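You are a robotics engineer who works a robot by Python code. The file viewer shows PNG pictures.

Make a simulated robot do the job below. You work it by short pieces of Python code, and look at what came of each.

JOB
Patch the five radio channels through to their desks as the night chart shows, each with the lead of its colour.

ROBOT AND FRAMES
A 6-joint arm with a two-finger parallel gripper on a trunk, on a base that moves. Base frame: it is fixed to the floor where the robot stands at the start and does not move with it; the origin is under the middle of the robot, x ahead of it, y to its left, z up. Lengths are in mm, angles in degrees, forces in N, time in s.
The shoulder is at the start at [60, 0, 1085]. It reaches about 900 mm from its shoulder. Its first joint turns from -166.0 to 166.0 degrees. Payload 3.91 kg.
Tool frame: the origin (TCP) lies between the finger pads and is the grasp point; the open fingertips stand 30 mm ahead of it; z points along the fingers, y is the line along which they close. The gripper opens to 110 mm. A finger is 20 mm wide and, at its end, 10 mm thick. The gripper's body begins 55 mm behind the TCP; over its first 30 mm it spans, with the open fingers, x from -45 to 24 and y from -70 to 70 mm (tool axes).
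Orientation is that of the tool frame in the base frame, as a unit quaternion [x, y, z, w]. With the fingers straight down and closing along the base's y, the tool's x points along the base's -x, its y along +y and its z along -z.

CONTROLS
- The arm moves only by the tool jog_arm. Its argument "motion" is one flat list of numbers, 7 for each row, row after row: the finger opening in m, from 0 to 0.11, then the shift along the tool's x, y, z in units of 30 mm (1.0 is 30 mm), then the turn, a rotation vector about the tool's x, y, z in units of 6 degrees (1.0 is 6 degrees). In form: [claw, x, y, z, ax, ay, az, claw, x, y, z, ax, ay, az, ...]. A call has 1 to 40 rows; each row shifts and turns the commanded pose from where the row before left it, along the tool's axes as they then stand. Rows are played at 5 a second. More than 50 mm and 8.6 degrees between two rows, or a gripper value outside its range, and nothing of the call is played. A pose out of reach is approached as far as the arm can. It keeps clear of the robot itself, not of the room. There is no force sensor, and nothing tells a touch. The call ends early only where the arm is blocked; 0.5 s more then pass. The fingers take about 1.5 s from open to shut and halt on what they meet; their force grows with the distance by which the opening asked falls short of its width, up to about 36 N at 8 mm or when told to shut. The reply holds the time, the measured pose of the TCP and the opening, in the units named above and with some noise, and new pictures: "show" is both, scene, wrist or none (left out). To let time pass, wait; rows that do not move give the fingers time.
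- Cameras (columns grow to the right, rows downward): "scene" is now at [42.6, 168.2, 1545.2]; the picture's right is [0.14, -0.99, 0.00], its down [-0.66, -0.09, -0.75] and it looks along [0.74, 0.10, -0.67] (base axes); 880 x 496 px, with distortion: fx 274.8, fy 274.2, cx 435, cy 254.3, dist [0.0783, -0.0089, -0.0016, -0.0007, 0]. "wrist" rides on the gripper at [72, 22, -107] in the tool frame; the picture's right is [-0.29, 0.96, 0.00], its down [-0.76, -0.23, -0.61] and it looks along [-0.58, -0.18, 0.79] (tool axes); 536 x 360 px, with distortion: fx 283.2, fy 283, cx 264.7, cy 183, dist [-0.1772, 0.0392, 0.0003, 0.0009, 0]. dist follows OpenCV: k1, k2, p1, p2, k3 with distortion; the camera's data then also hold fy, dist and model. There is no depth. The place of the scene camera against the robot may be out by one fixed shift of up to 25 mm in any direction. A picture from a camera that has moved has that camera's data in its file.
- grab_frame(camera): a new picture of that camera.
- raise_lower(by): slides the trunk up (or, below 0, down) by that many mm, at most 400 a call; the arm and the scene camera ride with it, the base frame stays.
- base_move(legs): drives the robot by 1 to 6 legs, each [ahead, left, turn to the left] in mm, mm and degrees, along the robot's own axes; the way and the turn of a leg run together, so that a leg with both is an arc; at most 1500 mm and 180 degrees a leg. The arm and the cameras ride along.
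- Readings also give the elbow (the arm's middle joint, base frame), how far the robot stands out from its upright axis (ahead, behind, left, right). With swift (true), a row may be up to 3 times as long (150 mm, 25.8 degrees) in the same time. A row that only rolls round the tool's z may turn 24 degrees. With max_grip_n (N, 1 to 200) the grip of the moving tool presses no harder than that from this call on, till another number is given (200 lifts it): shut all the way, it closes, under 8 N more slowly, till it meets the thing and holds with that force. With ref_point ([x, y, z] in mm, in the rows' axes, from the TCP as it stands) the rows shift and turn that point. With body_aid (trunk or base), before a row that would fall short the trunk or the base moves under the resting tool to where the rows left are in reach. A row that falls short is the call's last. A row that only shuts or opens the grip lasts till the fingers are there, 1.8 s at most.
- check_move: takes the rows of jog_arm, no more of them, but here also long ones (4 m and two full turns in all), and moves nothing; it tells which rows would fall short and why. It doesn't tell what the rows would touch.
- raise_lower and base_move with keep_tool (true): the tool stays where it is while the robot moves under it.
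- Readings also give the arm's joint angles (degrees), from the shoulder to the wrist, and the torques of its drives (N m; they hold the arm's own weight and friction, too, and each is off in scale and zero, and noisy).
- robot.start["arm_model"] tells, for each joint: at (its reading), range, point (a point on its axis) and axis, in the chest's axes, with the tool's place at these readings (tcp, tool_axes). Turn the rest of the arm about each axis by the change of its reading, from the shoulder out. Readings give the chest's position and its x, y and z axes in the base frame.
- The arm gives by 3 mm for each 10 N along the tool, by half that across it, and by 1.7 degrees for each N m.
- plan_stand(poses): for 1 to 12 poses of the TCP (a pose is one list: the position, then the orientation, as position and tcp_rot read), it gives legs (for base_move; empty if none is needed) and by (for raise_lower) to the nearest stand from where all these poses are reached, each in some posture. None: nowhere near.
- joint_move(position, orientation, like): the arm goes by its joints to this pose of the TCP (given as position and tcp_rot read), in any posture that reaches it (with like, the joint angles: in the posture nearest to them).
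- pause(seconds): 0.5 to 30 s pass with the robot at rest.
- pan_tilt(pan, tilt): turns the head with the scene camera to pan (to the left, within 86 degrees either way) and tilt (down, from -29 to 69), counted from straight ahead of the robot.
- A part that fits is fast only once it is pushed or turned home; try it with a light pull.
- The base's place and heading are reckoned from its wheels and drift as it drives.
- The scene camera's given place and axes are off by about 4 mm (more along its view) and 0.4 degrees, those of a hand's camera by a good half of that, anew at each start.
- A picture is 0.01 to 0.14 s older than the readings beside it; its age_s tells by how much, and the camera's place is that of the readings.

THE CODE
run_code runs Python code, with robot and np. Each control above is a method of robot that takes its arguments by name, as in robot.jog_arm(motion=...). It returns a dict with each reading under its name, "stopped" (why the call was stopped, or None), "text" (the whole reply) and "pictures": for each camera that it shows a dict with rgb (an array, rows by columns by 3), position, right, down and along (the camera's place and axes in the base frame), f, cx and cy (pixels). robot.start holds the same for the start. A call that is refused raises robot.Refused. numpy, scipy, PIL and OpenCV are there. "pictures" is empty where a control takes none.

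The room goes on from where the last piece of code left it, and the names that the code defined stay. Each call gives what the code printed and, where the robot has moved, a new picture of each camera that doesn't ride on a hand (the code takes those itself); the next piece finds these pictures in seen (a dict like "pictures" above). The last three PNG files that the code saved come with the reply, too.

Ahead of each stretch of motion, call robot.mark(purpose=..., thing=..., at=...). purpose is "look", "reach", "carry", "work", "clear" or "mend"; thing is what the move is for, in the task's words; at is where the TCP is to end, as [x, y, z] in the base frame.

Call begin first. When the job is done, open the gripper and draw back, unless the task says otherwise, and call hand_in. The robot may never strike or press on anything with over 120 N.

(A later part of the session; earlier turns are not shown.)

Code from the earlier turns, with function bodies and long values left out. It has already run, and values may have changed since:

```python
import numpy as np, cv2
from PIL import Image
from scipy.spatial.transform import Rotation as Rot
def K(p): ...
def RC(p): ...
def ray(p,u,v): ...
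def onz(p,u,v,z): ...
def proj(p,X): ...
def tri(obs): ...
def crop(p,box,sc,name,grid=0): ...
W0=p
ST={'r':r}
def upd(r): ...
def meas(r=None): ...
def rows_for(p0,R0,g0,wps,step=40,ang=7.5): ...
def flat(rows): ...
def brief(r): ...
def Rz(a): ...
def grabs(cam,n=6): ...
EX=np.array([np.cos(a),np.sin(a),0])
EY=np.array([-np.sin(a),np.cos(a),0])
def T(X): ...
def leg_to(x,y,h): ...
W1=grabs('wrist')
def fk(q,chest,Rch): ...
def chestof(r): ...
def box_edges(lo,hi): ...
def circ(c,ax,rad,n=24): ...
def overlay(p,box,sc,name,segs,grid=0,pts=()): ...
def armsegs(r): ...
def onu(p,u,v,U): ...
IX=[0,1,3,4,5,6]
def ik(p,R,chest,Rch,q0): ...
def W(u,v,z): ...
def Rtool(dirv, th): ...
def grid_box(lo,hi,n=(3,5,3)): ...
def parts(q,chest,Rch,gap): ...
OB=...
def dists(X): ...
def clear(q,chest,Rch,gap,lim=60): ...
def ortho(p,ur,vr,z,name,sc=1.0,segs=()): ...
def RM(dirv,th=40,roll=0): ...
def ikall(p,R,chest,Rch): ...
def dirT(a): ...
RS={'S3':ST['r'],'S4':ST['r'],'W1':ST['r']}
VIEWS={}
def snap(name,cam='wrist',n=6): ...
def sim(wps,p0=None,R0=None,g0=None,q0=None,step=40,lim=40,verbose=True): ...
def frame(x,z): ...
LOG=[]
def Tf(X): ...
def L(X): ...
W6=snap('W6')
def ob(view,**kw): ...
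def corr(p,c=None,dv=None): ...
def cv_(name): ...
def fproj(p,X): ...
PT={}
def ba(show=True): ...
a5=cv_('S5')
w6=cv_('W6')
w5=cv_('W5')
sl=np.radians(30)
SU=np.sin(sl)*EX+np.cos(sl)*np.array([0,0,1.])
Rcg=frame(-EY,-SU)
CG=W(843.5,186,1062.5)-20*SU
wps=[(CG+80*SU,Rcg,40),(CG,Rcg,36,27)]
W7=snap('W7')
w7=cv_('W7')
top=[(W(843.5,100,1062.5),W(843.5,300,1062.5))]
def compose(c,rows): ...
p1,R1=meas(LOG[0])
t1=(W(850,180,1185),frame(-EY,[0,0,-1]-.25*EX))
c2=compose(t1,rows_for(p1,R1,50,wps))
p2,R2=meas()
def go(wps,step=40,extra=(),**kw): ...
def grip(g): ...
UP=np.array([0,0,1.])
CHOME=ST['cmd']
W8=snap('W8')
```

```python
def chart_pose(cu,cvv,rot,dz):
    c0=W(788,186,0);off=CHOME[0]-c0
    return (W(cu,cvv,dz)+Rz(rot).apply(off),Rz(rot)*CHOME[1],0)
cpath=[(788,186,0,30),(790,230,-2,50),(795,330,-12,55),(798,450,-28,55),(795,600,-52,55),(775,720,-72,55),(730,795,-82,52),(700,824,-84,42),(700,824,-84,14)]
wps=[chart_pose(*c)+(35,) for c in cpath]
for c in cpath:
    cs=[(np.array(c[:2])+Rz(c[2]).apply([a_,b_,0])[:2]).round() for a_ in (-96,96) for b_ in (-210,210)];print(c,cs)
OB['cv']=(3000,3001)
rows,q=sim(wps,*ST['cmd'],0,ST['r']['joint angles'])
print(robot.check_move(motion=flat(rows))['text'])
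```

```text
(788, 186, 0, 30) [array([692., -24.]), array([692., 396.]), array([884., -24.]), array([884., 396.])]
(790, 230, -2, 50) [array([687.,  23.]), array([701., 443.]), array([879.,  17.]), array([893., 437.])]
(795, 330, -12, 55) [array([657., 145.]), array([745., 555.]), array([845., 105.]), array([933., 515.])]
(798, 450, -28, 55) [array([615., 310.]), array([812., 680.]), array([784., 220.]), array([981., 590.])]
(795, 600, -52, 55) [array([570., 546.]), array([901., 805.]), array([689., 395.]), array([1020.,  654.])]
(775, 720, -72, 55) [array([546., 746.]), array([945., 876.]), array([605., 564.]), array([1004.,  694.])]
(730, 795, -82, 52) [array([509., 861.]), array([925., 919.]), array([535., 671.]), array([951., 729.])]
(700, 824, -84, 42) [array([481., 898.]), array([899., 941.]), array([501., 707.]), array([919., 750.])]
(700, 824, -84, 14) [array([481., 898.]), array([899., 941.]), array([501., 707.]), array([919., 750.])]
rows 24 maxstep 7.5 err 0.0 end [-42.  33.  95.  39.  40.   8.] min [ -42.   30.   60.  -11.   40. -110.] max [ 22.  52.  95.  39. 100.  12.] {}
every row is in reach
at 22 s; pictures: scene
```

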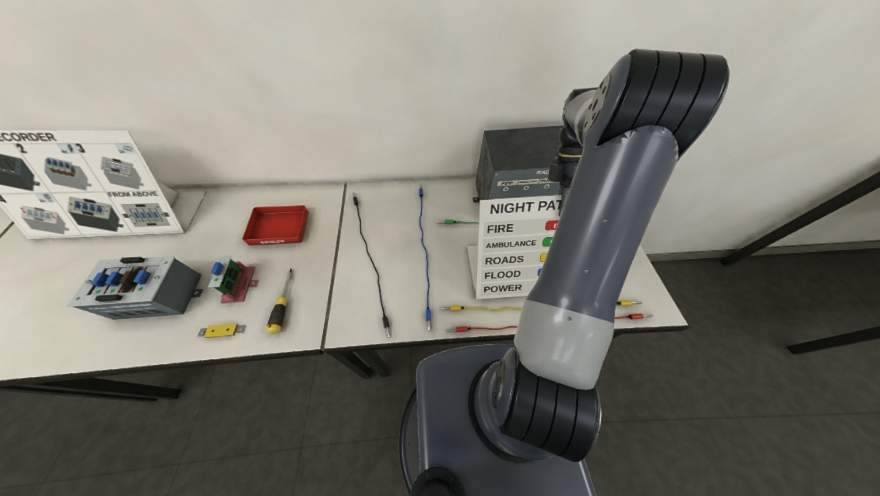

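```python
robot.mark(purpose='carry',thing='night chart',at=L(chart_pose(700,824,-84,0)[0]))
r=go(wps[:-1])
W9=snap('W9');S9=snap('S9','scene')
crop(W9,(0,0,536,360),3,'b.png',20)
crop(S9,(200,100,700,400),3,'a.png',20)
```

```text
t 27.4 T [ 706.9  776.9 1086.3] err [-1.4 -1.7 -0.5] rot [0.46 0.11 0.25] gap 2.7 stopped None 
 J [-41.4, 29.5, 0.0, 94.1, 35.7, 43.5, 12.5] Tq [0.25, -15.56, -0.63, -7.25, 0.59, -0.15, 0.03] chest [435.4, 299.2, 1144.3]
at 27 s; pictures: scene, b.png, a.png
```

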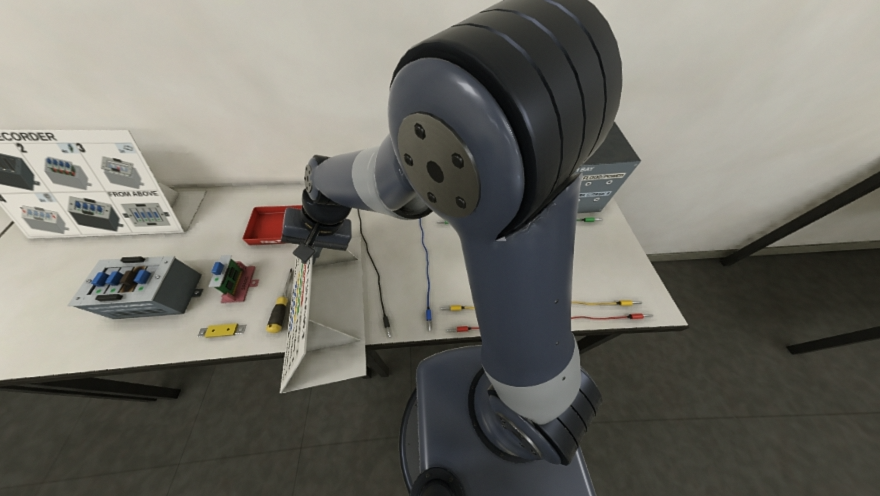

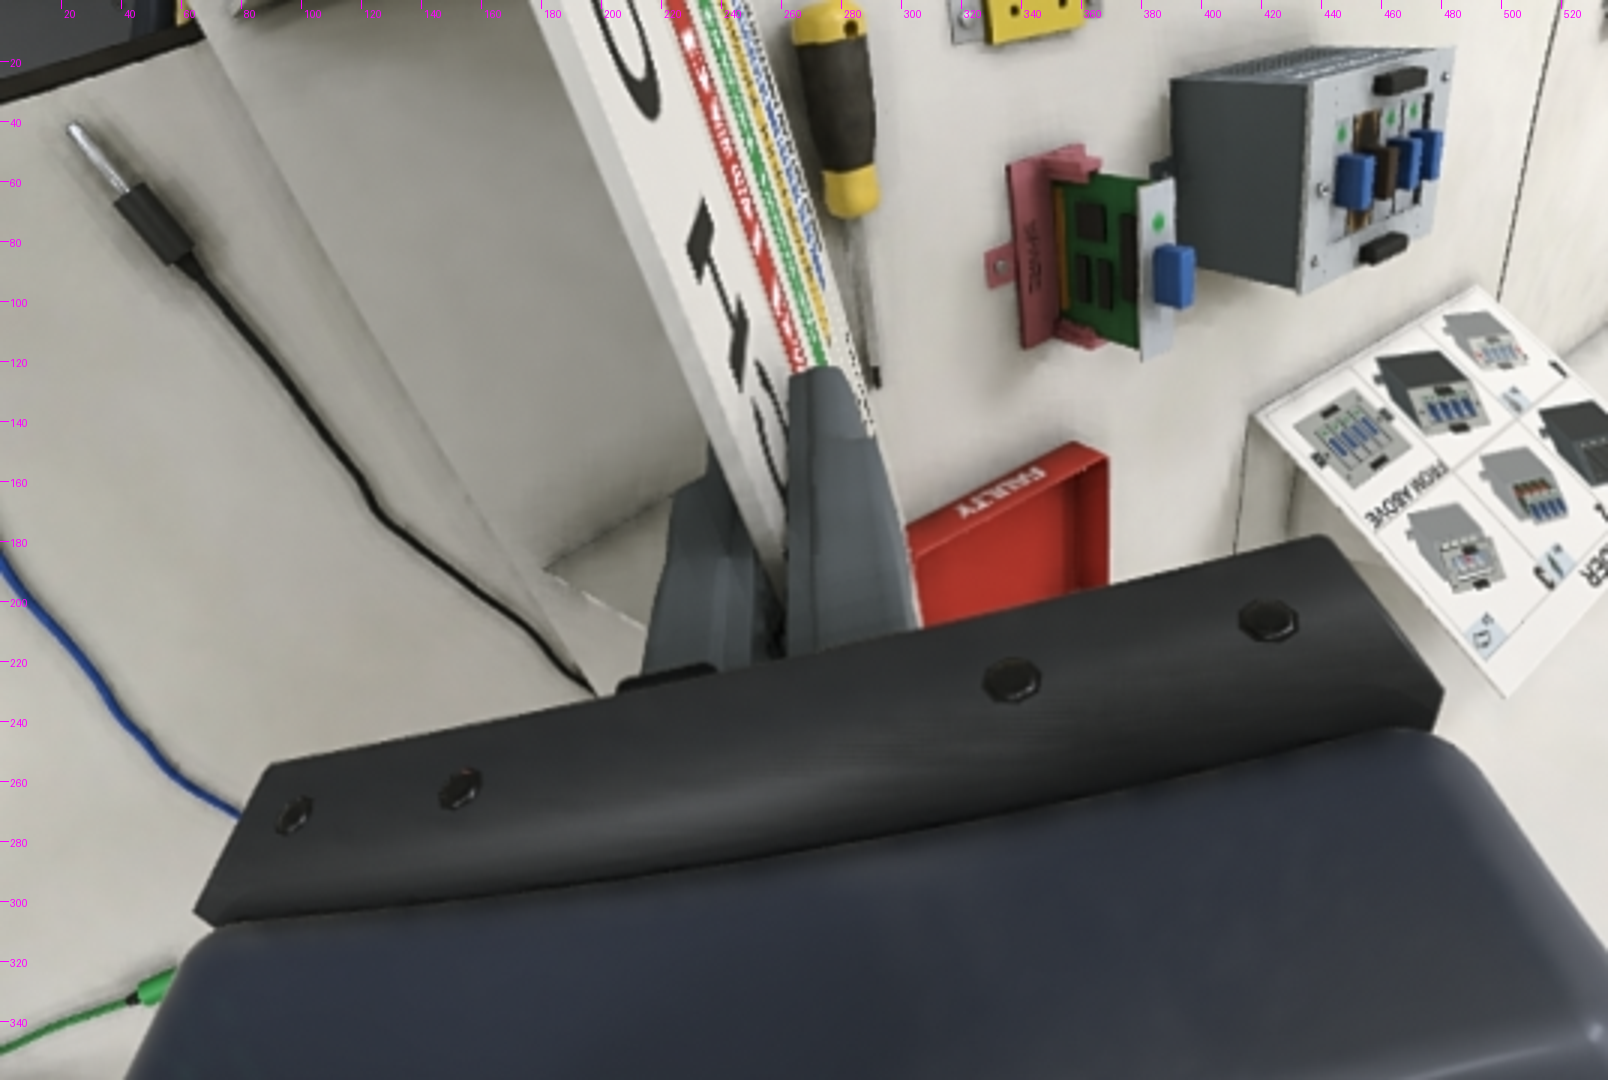

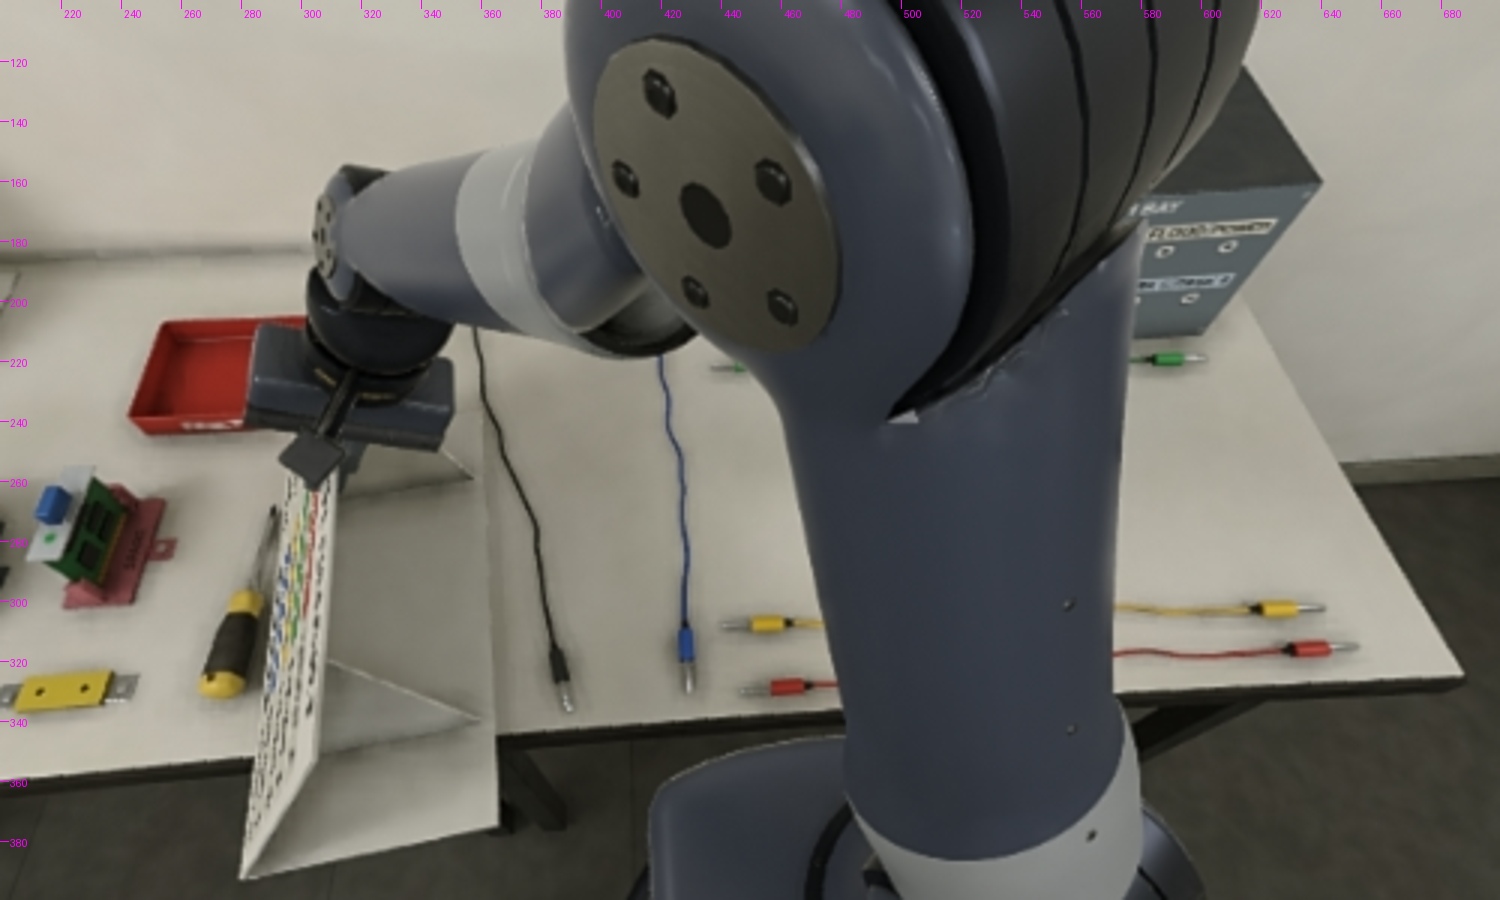

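```python
w9=corr(W9);s9=corr(S9)
print('foot rear',[Tf(onz(w9,*uv,845)) for uv in [(70,15),(196,231)]],'front',[Tf(onz(w9,*uv,845)) for uv in [(252,0),(303,190)]])
print('black',[Tf(onz(w9,*uv,803)) for uv in [(126,171),(175,208),(197,231)]])
print('screwdriver',[Tf(onz(w9,*uv,818)) for uv in [(264,12),(274,60)]],Tf(onz(w9,291,125,804)),'tray',Tf(onz(w9,304,185,800)))
print('scene corners',[Tf(onz(s9,*uv,844)) for uv in [(280,392),(365.5,374.5)]])
```

```text
foot rear [array([596. , 712.6, 845. ]), array([908.6, 744.5, 845. ])] front [array([630.5, 912.5, 845. ]), array([934.6, 937.9, 845. ])]
black [array([792.9, 692.4, 803. ]), array([882. , 731.3, 803. ]), array([942.4, 747.1, 803. ])]
screwdriver [array([648.3, 940.4, 818. ]), array([715.5, 941.6, 818. ])] [830.  958.9 804. ] tray [963.  968.3 800. ]
scene corners [array([482.4, 887.5, 844. ]), array([502.2, 696.6, 844. ])]
at 27 s; pictures: none, as the robot has not moved
```

```python
CPARK=chart_pose(699,834,-84,-0.5)
robot.mark(purpose='carry',thing='night chart',at=L(CPARK[0]))
r=go([chart_pose(699,834,-84,20)+(14,),chart_pose(699,834,-84,5)+(8,),CPARK+(3,)])
robot.mark(purpose='clear',thing='night chart',at=L(CPARK[0]-80*CPARK[1].apply([0,0,1])))
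r=go([],extra=grip(30))
W10=snap('W10')
r=go([(CPARK[0]-80*CPARK[1].apply([0,0,1]),CPARK[1],30,27)])
W11=snap('W11');S11=snap('S11','scene')
crop(W10,(0,0,536,360),2,'a.png',20);crop(W11,(0,0,536,360),2,'b.png',20)
```

```text
t 28.9 T [ 706.   787.1 1045.2] err [-1.4 -1.6  0.9] rot [0.35 0.18 0.03] gap 2.7 stopped None 
 J [-42.4, 34.7, 0.0, 94.9, 40.2, 38.2, 7.4] Tq [-0.1, -14.33, -0.67, -6.08, 0.45, -0.04, 0.1] chest [435.3, 299.2, 1144.4]
t 30.3 T [ 707.2  787.8 1042.6] err [-0.1 -0.8 -1.7] rot [-0.03 -0.02 -0.02] gap 29.8 stopped None 
 J [-42.3, 34.9, 0.0, 95.1, 40.9, 38.0, 6.6] Tq [0.19, -15.27, -0.69, -5.92, 0.4, 0.0, -0.03] chest [435.3, 299.2, 1144.3]
t 31.4 T [ 711.2  745.4 1113.1] err [-0.2 -3.1 -0.3] rot [-0.03 -0.02 -0.02] gap 29.8 stopped None 
 J [-37.4, 24.7, 0.0, 96.1, 35.4, 47.6, 10.4] Tq [0.04, -12.74, -0.62, -6.93, 0.35, -0.03, 0.05] chest [435.2, 299.0, 1144.2]
at 31 s; pictures: scene, a.png, b.png
```

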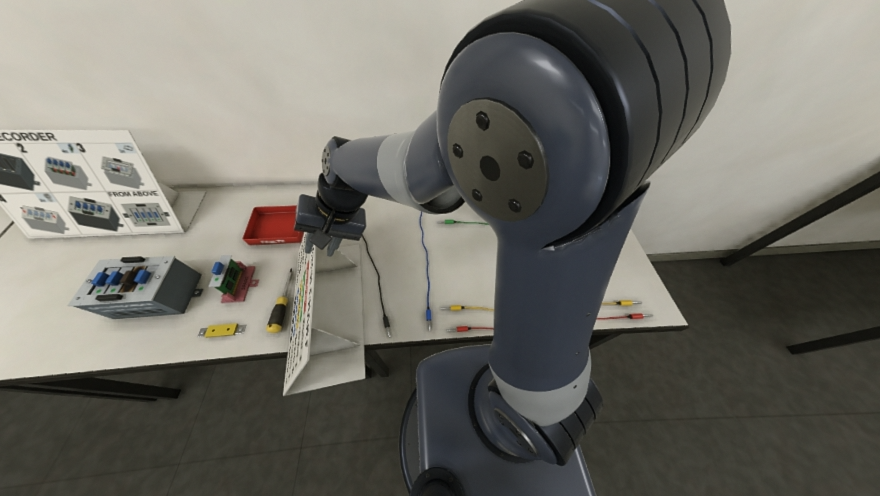

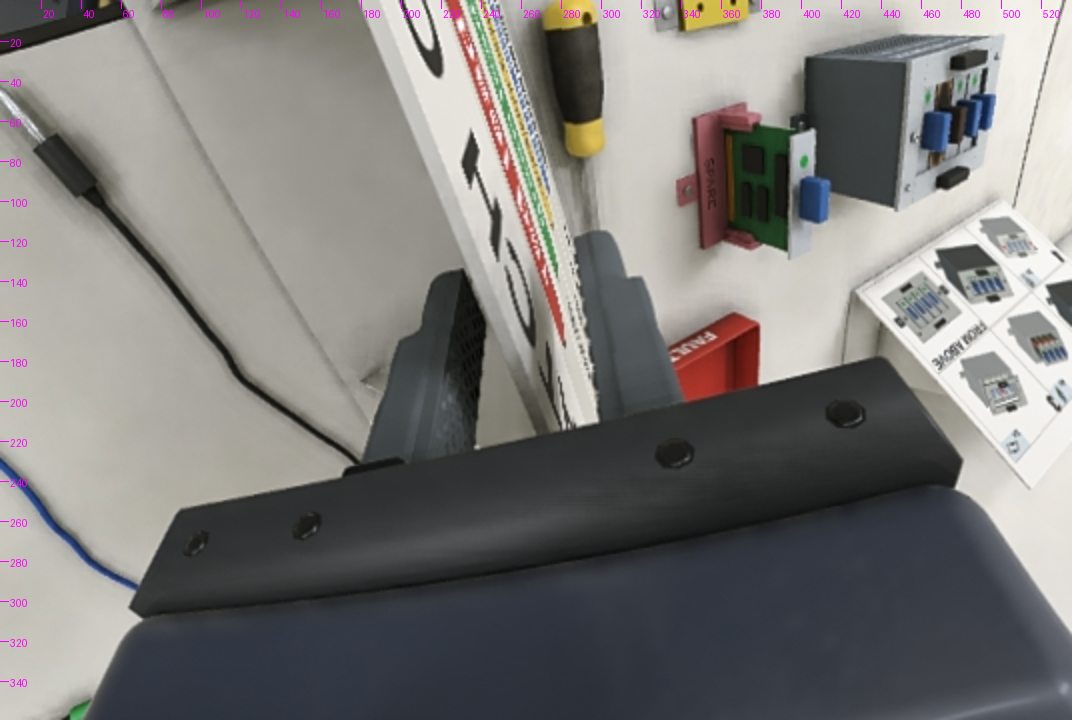

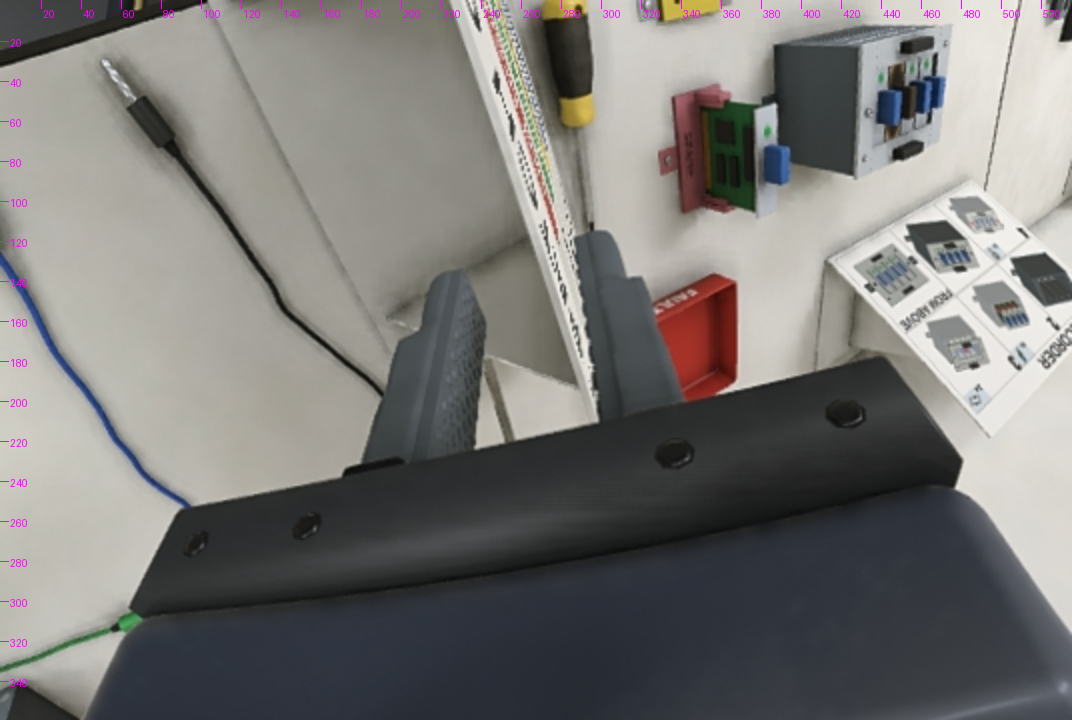

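```python
def multi(items,name,sc):
    ims=[]
    for p,box in items:
        crop(p,box,sc,'_t.png',10);ims.append(Image.open('_t.png').copy())
    Wd=sum(i.width+6 for i in ims);H=max(i.height for i in ims);o=Image.new('RGB',(Wd,H));x=0
    for i in ims: o.paste(i,(x,0));x+=i.width+6
    o.save(name)
    import os;os.remove('_t.png')
multi([(W9,(10,30,80,100)),(W11,(35,20,105,90))],'a.png',11)
multi([(W7,(0,170,110,290)),(W8,(0,170,110,290))],'b.png',7)
print('greenR',[Tf(onz(s9,*uv,808)) for uv in [(589,219),(602,218.7),(577,219.3)]])
print('lower',[Tf(onu(s9,*uv,997)) for uv in [(596,198.7),(608.5,181.3),(587.3,183)]],'bay bottom',Tf(onz(s9,600,210.5,800)))
w7=corr(W7);print([Tf(onu(w7,*uv,996)) for uv in [(42.5,208),(83,248.5),(30,254.5)]])
```

```text
greenR [array([961.4, -35.7, 808. ]), array([959.2, -78.8, 808. ]), array([963.3,   4.6, 808. ])]
lower [array([997. , -40.9, 869.7]), array([997. , -39.5, 945.9]), array([997. ,  23.9, 944.7])] bay bottom [1002.   -92.2  800. ]
[array([996. , 209.7, 871.2]), array([996. , 273.1, 867.5]), array([996. , 210.5, 943.1])]
at 31 s; pictures: a.png, b.png
```

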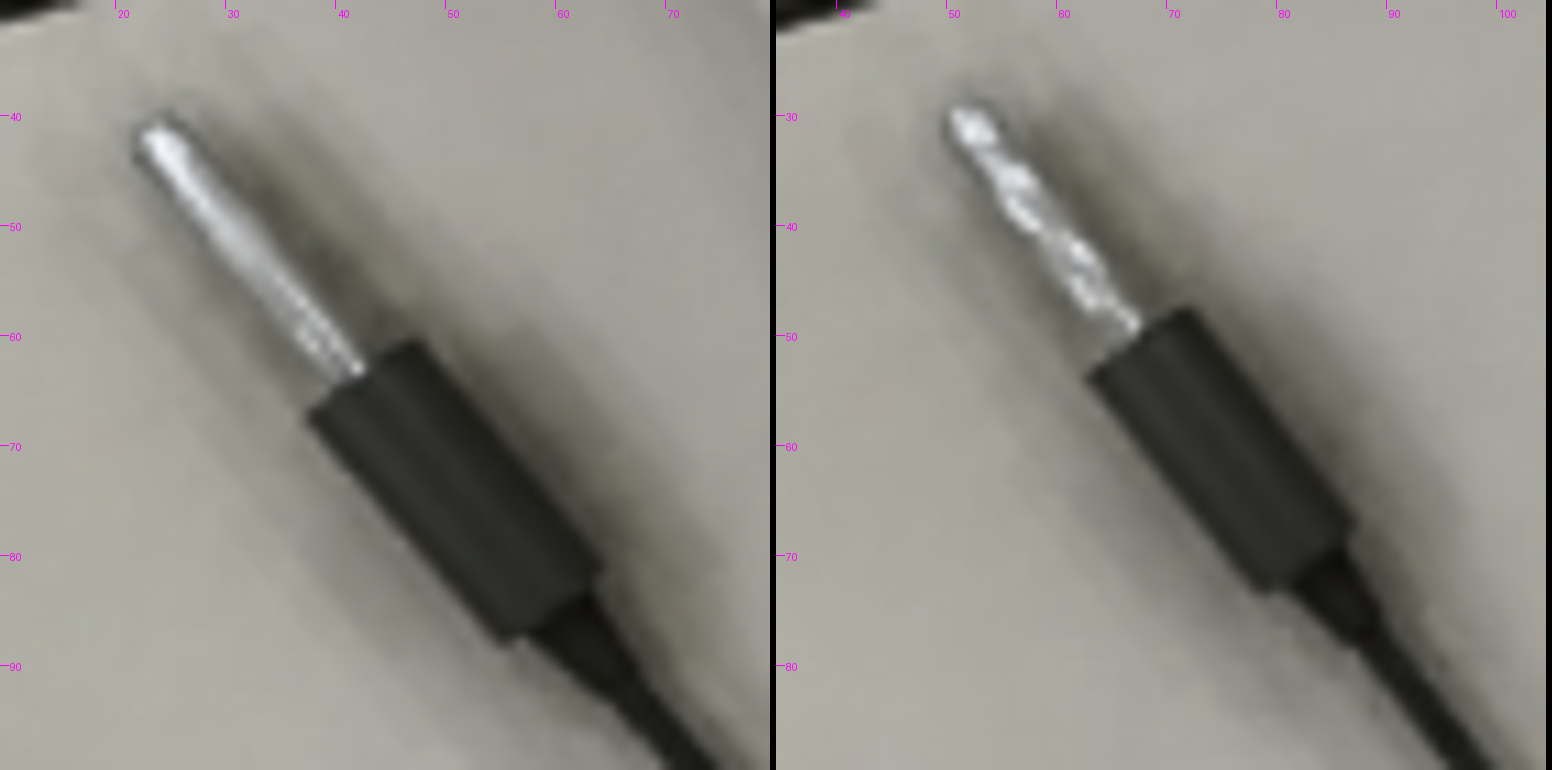

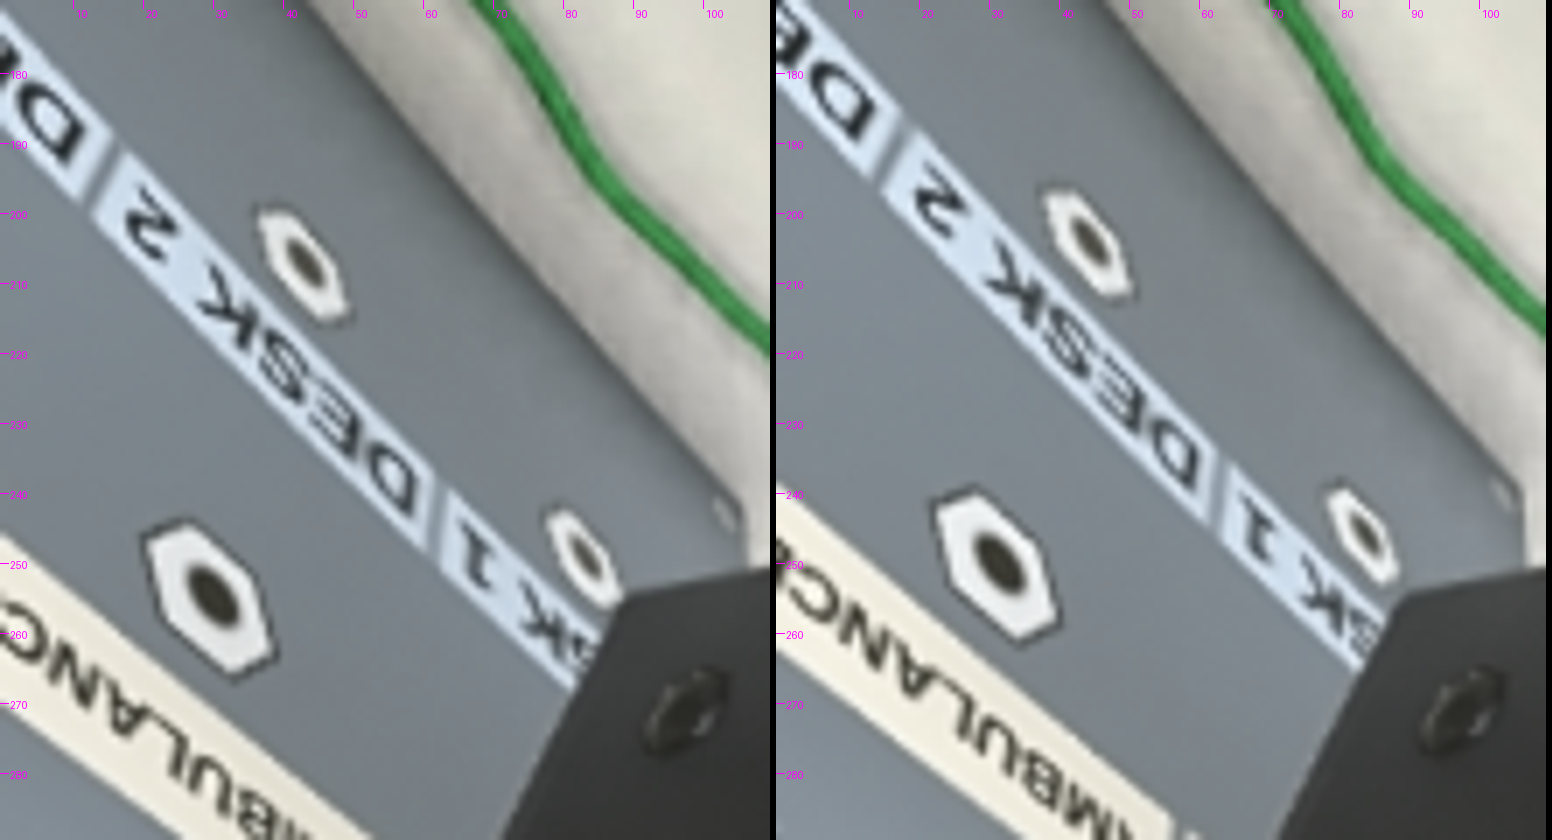

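```python
ob('W7',L2=(43.1,207.3),L1=(82.8,249.2),U2=(29.7,255.0))
ob('W8',L2=(44.0,204.0),L1=(83.2,245.8),U2=(31.3,250.2))
ob('W6',L1=(151.7,154.7),L2=(131.3,121.7),L3=(109.3,83.7),L4=(86,42))
ob('S9',L6=(596,198.7),U6=(608.5,181.3),U5=(587.3,183))
ob('W9',kF=(42.5,63.7),kB=(59.7,84.8),kT=(23.3,41.3),tray=(369,151.5),led=(385.3,73.2),lug=(333,88.3))
ob('W11',kF=(67.5,50.7),kB=(82.8,70.3),kT=(51.3,29.3),tray=(367.5,140),led=(383.3,64.5),lug=(333.5,79.7))
ob('W10',led=(401.5,79.8),lug=(342.5,94.3))
ob('S9',kT=(389,336),led=(215.7,278.5),lug=(254.5,282))
ba()
print(np.linalg.norm(PT['kF']-PT['kB']),np.linalg.norm(PT['kF']-PT['kT']))
w9=cv_('W9');print(np.linalg.norm(onz(w9,37.5,67,PT['kF'][2])-onz(w9,47.3,60.2,PT['kF'][2])))
```

```text
scene [12.66 -3.97 -5.1  -0.24 -0.04 -0.22] wrist [-0.74 -0.76 -2.52  0.04  0.09  0.23] sd [1.3  1.66 1.7  0.15 0.15 0.16]
cTL [ 842.1  397.8 1061.8] [2.  1.  3.1] {'W5': 0.4, 'S5': 0.9}
cBR [683.9  -7.8 829.6] [1.9 3.8 7. ] {'W5': 0.2, 'S5': 0.3}
lred [806.2 225.6 997.5] [0.8 0.8 3. ] {'W5': 0.3, 'S5': 1.0, 'W6': 0.3}
lgreen [782.3 224.7 957.3] [0.8 0.8 3.2] {'W5': 0.4, 'S5': 0.7, 'W6': 0.1}
lyel [758.3 224.5 916.2] [0.9 0.8 3.3] {'W5': 0.5, 'S5': 0.7, 'W6': 0.1}
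U1 [998.7 275.3 940. ] [1.7 1.2 3.4] {'W5': 0.5, 'S5': 0.6, 'W6': 0.1}
bTL [ 999.3  324.  1018.2] [3.  1.3 3.6] {'W5': 0.3, 'S5': 0.5}
bluef [1138.3  541.8  804.8] [5.  1.9 5.5] {'W5': 0.3, 'S5': 0.4}
tc [ 582.8 -159.   804.4] [ 2.4  7.8 11.1] {'W5': 0.3, 'S6': 0.2}
rblack [701.4  99.8 844.2] [1.7 2.2 5.7] {'W5': 0.4, 'S5': 0.7}
rblue [722.7 100.8 887.5] [1.8 2.3 5.5] {'W5': 0.6, 'S5': 1.0}
U2 [998.2 210.9 941.7] [1.6 1.3 3.4] {'S5': 0.1, 'W6': 0.1, 'W7': 0.2, 'W8': 0.2}
U3 [998.5 147.1 942. ] [1.6 1.5 3.8] {'S5': 0.2, 'W6': 0.1}
U4 [999.5  82.2 940.7] [1.6 1.8 4.1] {'S5': 0.2, 'W6': 0.1}
redL [606.9 448.6 804. ] [1.3 1.6 3.7] {'S5': 0.1, 'W6': 0.1}
foot [884.3 395.2 797.7] [1.5 1.4 4. ] {'S5': 0.0, 'W6': 0.0}
bTLb [1187.6  325.3 1013.1] [3.1 1.7 3.3] {'S5': 0.2, 'W6': 0.1}
L2 [1001.3  212.7  859.4] [3.4 1.9 7.7] {'W7': 0.2, 'W8': 0.2, 'W6': 0.0}
L1 [997.5 273.3 867.6] [2.9 2.4 6. ] {'W7': 0.1, 'W8': 0.1, 'W6': 0.0}
kF [628.  659.4 804.2] [1.7 1.7 9.1] {'W9': 0.1, 'W11': 0.1}
kB [656.2 667.1 808.1] [1.6 1.7 9.2] {'W9': 0.1, 'W11': 0.1}
kT [599.6 652.2 804.9] [1.5 1.3 4.7] {'W9': 0.2, 'W11': 0.3, 'S9': 0.1}
tray [ 935.4 1109.2  834.2] [22.1 17.8 21.4] {'W9': 0.2, 'W11': 0.3}
led [ 769.1 1100.9  883.3] [4.  5.8 5.7] {'W9': 0.5, 'W11': 0.2, 'W10': 0.5, 'S9': 0.2}
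lug [ 794.6 1055.4  802.8] [5.9 6.8 9.5] {'W9': 0.4, 'W11': 0.2, 'W10': 0.2, 'S9': 0.2}
29.462248242651967 29.33897067541027
13.45617125221693
at 31 s; pictures: none, as the robot has not moved
```

```python
def toolcam(p):
    # corrected wrist camera in the tool frame
    p0,R0=meas(p['r']);q=corr(p);q['position']=R0.inv().apply(q['position']-p0)
    q['right'],q['down'],q['along']=R0.inv().apply(RC(q));return q
tcs=[toolcam(VIEWS[n]) for n in ('W5','W6','W7','W8','W9','W10','W11')]
print(np.array([t['position'] for t in tcs]).round(1),np.array([t['along'] for t in tcs]).round(4))
TC=dict(tcs[1]);TC['position']=np.mean([t['position'] for t in tcs],0)
for k in ('right','down','along'): TC[k]=np.mean([t[k] for t in tcs],0)
for g in (49.9,36.3,29.8): print(g,proj(TC,[[10,-g/2,30],[-10,-g/2,30],[10,g/2,30]]).round(1))
print([onz(TC,*uv,-55).round(1) for uv in [(89,254),(442,178)]],[onz(TC,*uv,30).round(1) for uv in [(214.7,139),(227,165.5),(305,113),(226,135.7),(292,117)]])
multi([(W6,(195,125,245,185)),(W6,(290,100,340,150)),(W11,(205,120,255,180))],'a.png',10)
```

```text
[[  75.    20.7 -109. ]
 [  72.2   21.8 -108.8]
 [  75.3   22.2 -109.4]
 [  74.6   21.9 -109.9]
 [  73.8   22.2 -108.1]
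 [  73.8   22.7 -110.1]
 [  74.4   20.8 -107.2]] [[-0.5824 -0.1753  0.7938]
 [-0.5818 -0.1727  0.7947]
 [-0.5803 -0.1748  0.7954]
 [-0.581  -0.174   0.7951]
 [-0.5824 -0.1745  0.794 ]
 [-0.5806 -0.1751  0.795 ]
 [-0.5803 -0.175   0.7953]]
49.9 [[217.1 138.7]
 [230.  167. ]
 [305.1 114.1]]
36.3 [[228.5 135.4]
 [240.8 164.2]
 [292.6 117.4]]
29.8 [[234.  133.8]
 [246.  162.8]
 [286.7 119. ]]
[array([ 23.6, -54.1, -55. ]), array([ 22.9,  53.6, -55. ])] [array([ 10.2, -26.3,  30. ]), array([ -8.4, -26.3,  30. ]), array([10.6, 25. , 30. ]), array([ 10.2, -19.6,  30. ]), array([10.3, 17.9, 30. ])]
at 31 s; pictures: a.png
```

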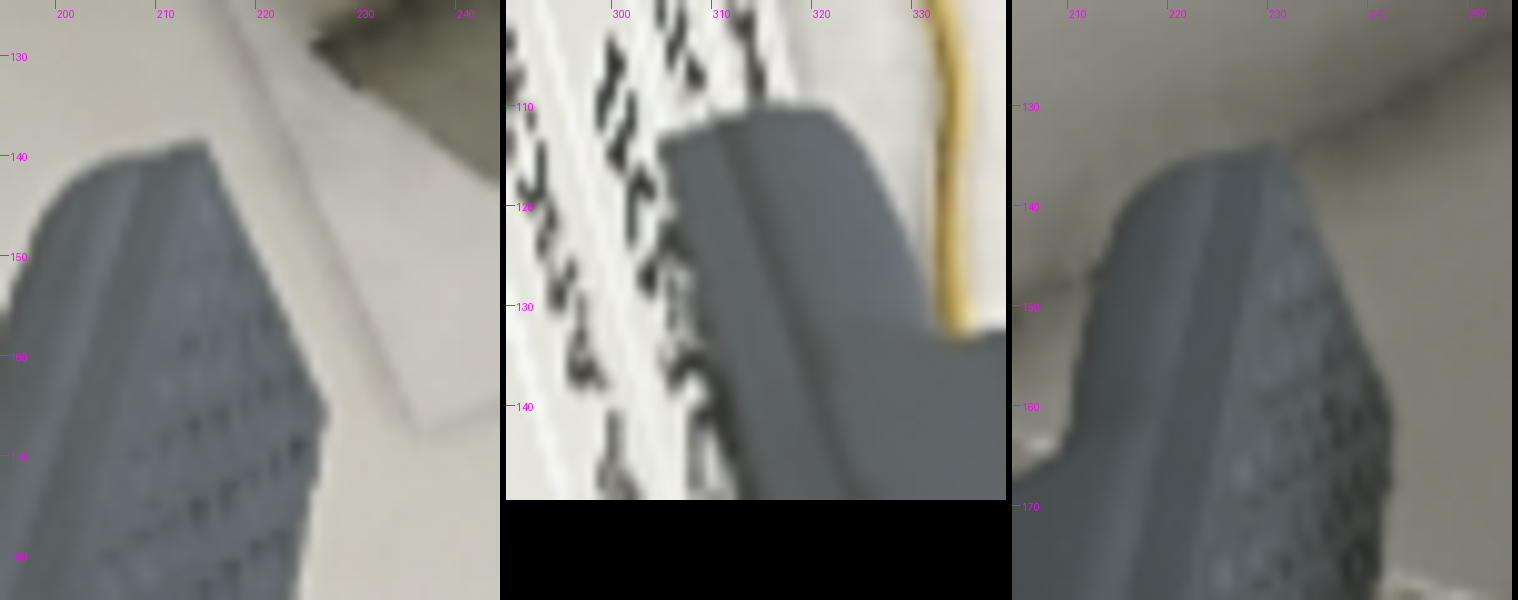

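```python
ws=[VIEWS[n] for n in ('W5','W6','W7','W8','W9','W10','W11')]+[dict(W0,r=robot.start),dict(W1,r=RS['W1'])]
RCT=Rot.from_matrix([meas(w['r'])[1].inv().as_matrix()@RC(w).T for w in ws]).mean();PCT=np.array([72,22,-107.])
print(RCT.as_matrix().T.round(4))
def hand(p):
    R=Rot.from_matrix(RC(p).T)*RCT.inv();return np.array(p['position'])-R.apply(PCT),R
for n in ('W7','W8','W9','W10','W11'):
    h=hand(VIEWS[n]);m=meas(VIEWS[n]['r']);print(n,Tf(h[0]),Tf(m[0]),np.degrees((h[1].inv()*m[1]).as_rotvec()).round(2),Tf(fk(VIEWS[n]['r']['joint angles'],*chestof(VIEWS[n]['r']))[0]))
print(Tf(ST['cmd'][0]),np.degrees((hand(W11)[1].inv()*ST['cmd'][1]).as_rotvec()).round(2),Tf(CPARK[0]),Tf(CHOME[0]))
# obstacles: parked chart
def dists(X):
    Q=np.c_[X@EX,X@EY,X[:,2]]
    lo,hi=OB['bay'];e=np.maximum(lo-Q,Q-hi);db=np.linalg.norm(np.maximum(e,0),axis=1)+np.minimum(e.max(1),0)
    cu,cvv,rot=OB['chart'];Y=Rz(-rot).apply(Q-[cu,cvv,0])
    a_,b_=np.array([-95,802.]),np.array([55.5,1062.5]);Z=Y[:,[0,2]];s_=np.clip((Z-a_)@(b_-a_)/((b_-a_)@(b_-a_)),0,1)
    d2=np.linalg.norm(Z-a_-s_[:,None]*(b_-a_),axis=1);dv=np.maximum(np.abs(Y[:,1])-210,0)
    return dict(bay=db,chart=np.hypot(d2,dv)-3,wall=1205-Q[:,0],table=np.where(Q[:,0]>560,Q[:,2]-OB['ZT'],999))
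OB['chart']=(699,833,-84);OB['bay']=(np.array([999,-97,700]),np.array([1188,326,1019.]));OB['ZT']=799
GP=np.array([0,0,30.])
def PG(u,v,z,a,th=40,roll=0):
    R=RM(dirT(a),th,roll);return W(u,v,z)-R.apply(GP),R
for a_ in (-65,-60,-70):
  for uu in (955,948):
    p,R=PG(uu,-37,807,a_);q,e=ik(p,R,*chestof(ST['r']),[50,80,0,60,-100,35,-50]);print(a_,uu,q[IX].round(),round(e,1),clear(q,*chestof(ST['r']),45,30))
wps=[(*PG(760,520,1060,215,25),40),(*PG(830,200,980,265,30),45),(*PG(900,0,900,295,40),45)]
rows,q=sim(wps,*ST['cmd'],30,ST['r']['joint angles'])
```

```text
[[-2.900e-01  9.570e-01 -1.000e-04]
 [-7.599e-01 -2.304e-01 -6.078e-01]
 [-5.818e-01 -1.762e-01  7.941e-01]]
W7 [ 833.8  187.1 1044.3] [ 833.7  188.3 1043.5] [ 0.01 -0.08 -0.05] [ 834.   187.7 1044.3]
W8 [ 833.   187.3 1050.9] [ 832.4  187.7 1049.8] [-0.02 -0.06  0.06] [ 834.5  188.  1049.2]
W9 [ 707.5  777.4 1086.1] [ 706.9  776.9 1086.3] [-0.11  0.02  0.15] [ 707.7  777.1 1087. ]
W10 [ 707.6  787.7 1044.3] [ 707.2  787.8 1042.6] [-0.01 -0.06 -0.06] [ 706.7  786.9 1043.9]
W11 [ 711.   745.1 1111.3] [ 711.2  745.4 1113.1] [ 0.05 -0.07 -0.13] [ 711.9  745.1 1112.8]
[ 711.4  748.5 1113.4] [ 0.08 -0.05 -0.11] [ 707.3  788.6 1044.3] [ 834.   189.6 1044.8]
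-65 955 [ 32.  78.  57. -66.  23. -89.] 0.0 {'fing-bay': 11, 'fing-table': 2, 'body-bay': 9}
-65 948 [ 33.  78.  59. -69.  22. -86.] 0.0 {'fing-bay': 18, 'fing-table': 2, 'body-bay': 16}
-60 955 [ 34.  78.  59. -69.  18. -90.] 0.0 {'fing-bay': 12, 'fing-table': 2, 'body-bay': 14}
-60 948 [ 34.  77.  61. -72.  18. -87.] 0.0 {'fing-bay': 19, 'fing-table': 2, 'body-bay': 21}
-70 955 [ 31.  79.  55. -63.  27. -87.] 0.0 {'fing-bay': 11, 'fing-table': 2, 'body-bay': 5}
-70 948 [ 32.  79.  57. -65.  27. -85.] 0.0 {'fing-bay': 18, 'fing-table': 2, 'body-bay': 12}
rows 22 maxstep 8.0 err 0.0 end [ 32.  60.  79. -74.  22. -80.] min [-37.  25.  79. -74.  22. -80.] max [32. 60. 96. 35. 86. 10.] {'fing-chart': 37}
at 31 s; pictures: none, as the robot has not moved
```

```python
robot.mark(purpose='reach',thing='green lead, right plug',at=L(PG(952,-37,807,295)[0]))
wps=[(*PG(750,560,1070,210,25),36),(*PG(860,130,950,280,34),44)]
sim(wps,*ST['cmd'],30,ST['r']['joint angles'])
r=go(wps)
W12=snap('W12');S12=snap('S12','scene');print(Tf(hand(W12)[0]-ST['cmd'][0]))
crop(W12,(0,0,536,360),3,'b.png',20)
```

```text
rows 19 maxstep 7.7 err 0.0 end [ 18.  47.  91. -54.  38. -75.] min [-37.  25.  80. -54.  38. -75.] max [18. 47. 96. 35. 89. 10.] {'fing-chart': 35}
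t 36.4 T [857.  146.8 975.4] err [-0.   0.3  0.5] rot [ 0.09 -0.03  0.09] gap 43.5 stopped None 
 J [18.6, 46.6, 0.0, 91.3, -53.7, 37.6, -75.3] Tq [-0.3, -16.58, -0.73, -4.97, -0.39, 0.18, 0.01] chest [434.8, 297.9, 1144.7]
[-1.7  0.9  0.8]
at 36 s; pictures: scene, b.png
```

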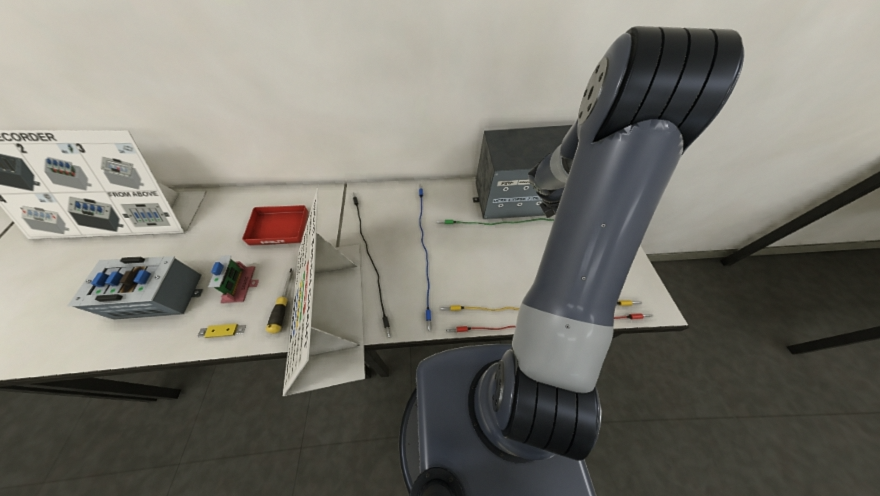

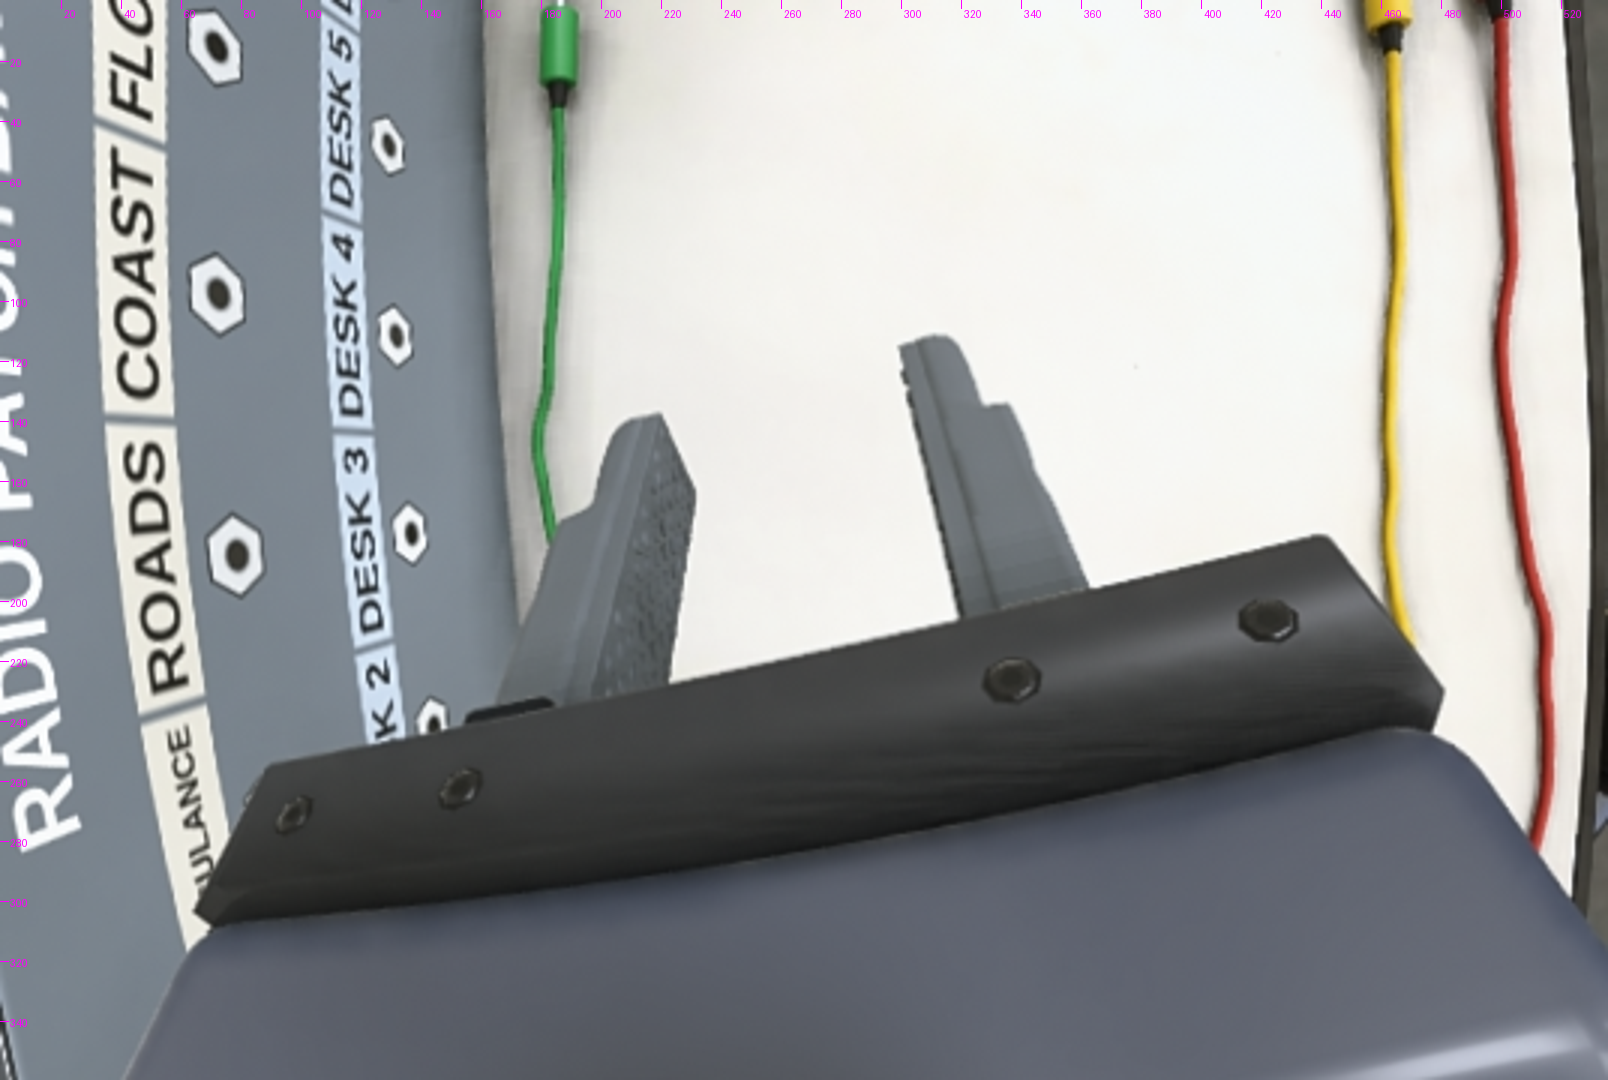

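```python
wps=[(*PG(935,-25,850,295,40),44)]
sim(wps,*ST['cmd'],44,ST['r']['joint angles'])
r=go(wps)
W13=snap('W13');print(Tf(hand(W13)[0]-ST['cmd'][0]))
crop(W13,(0,0,536,360),3,'b.png',20)
```

```text
rows 5 maxstep 6.4 err 0.0 end [ 32.  70.  66. -69.  22. -85.] min [ 19.  47.  66. -69.  22. -85.] max [ 32.  70.  91. -54.  38. -75.] {'fing-bay': 32, 'body-bay': 29}
t 37.9 T [927.5  -9.  872. ] err [ 0.7 -1.5 -1. ] rot [-0.23 -0.13  0.12] gap 43.5 stopped None 
 J [32.4, 70.4, 0.0, 66.1, -68.5, 22.5, -86.1] Tq [0.07, -21.71, -0.63, -5.53, -0.32, -0.05, 0.02] chest [436.2, 297.3, 1143.6]
[-0.3 -1.7  0.1]
at 38 s; pictures: scene, b.png
```

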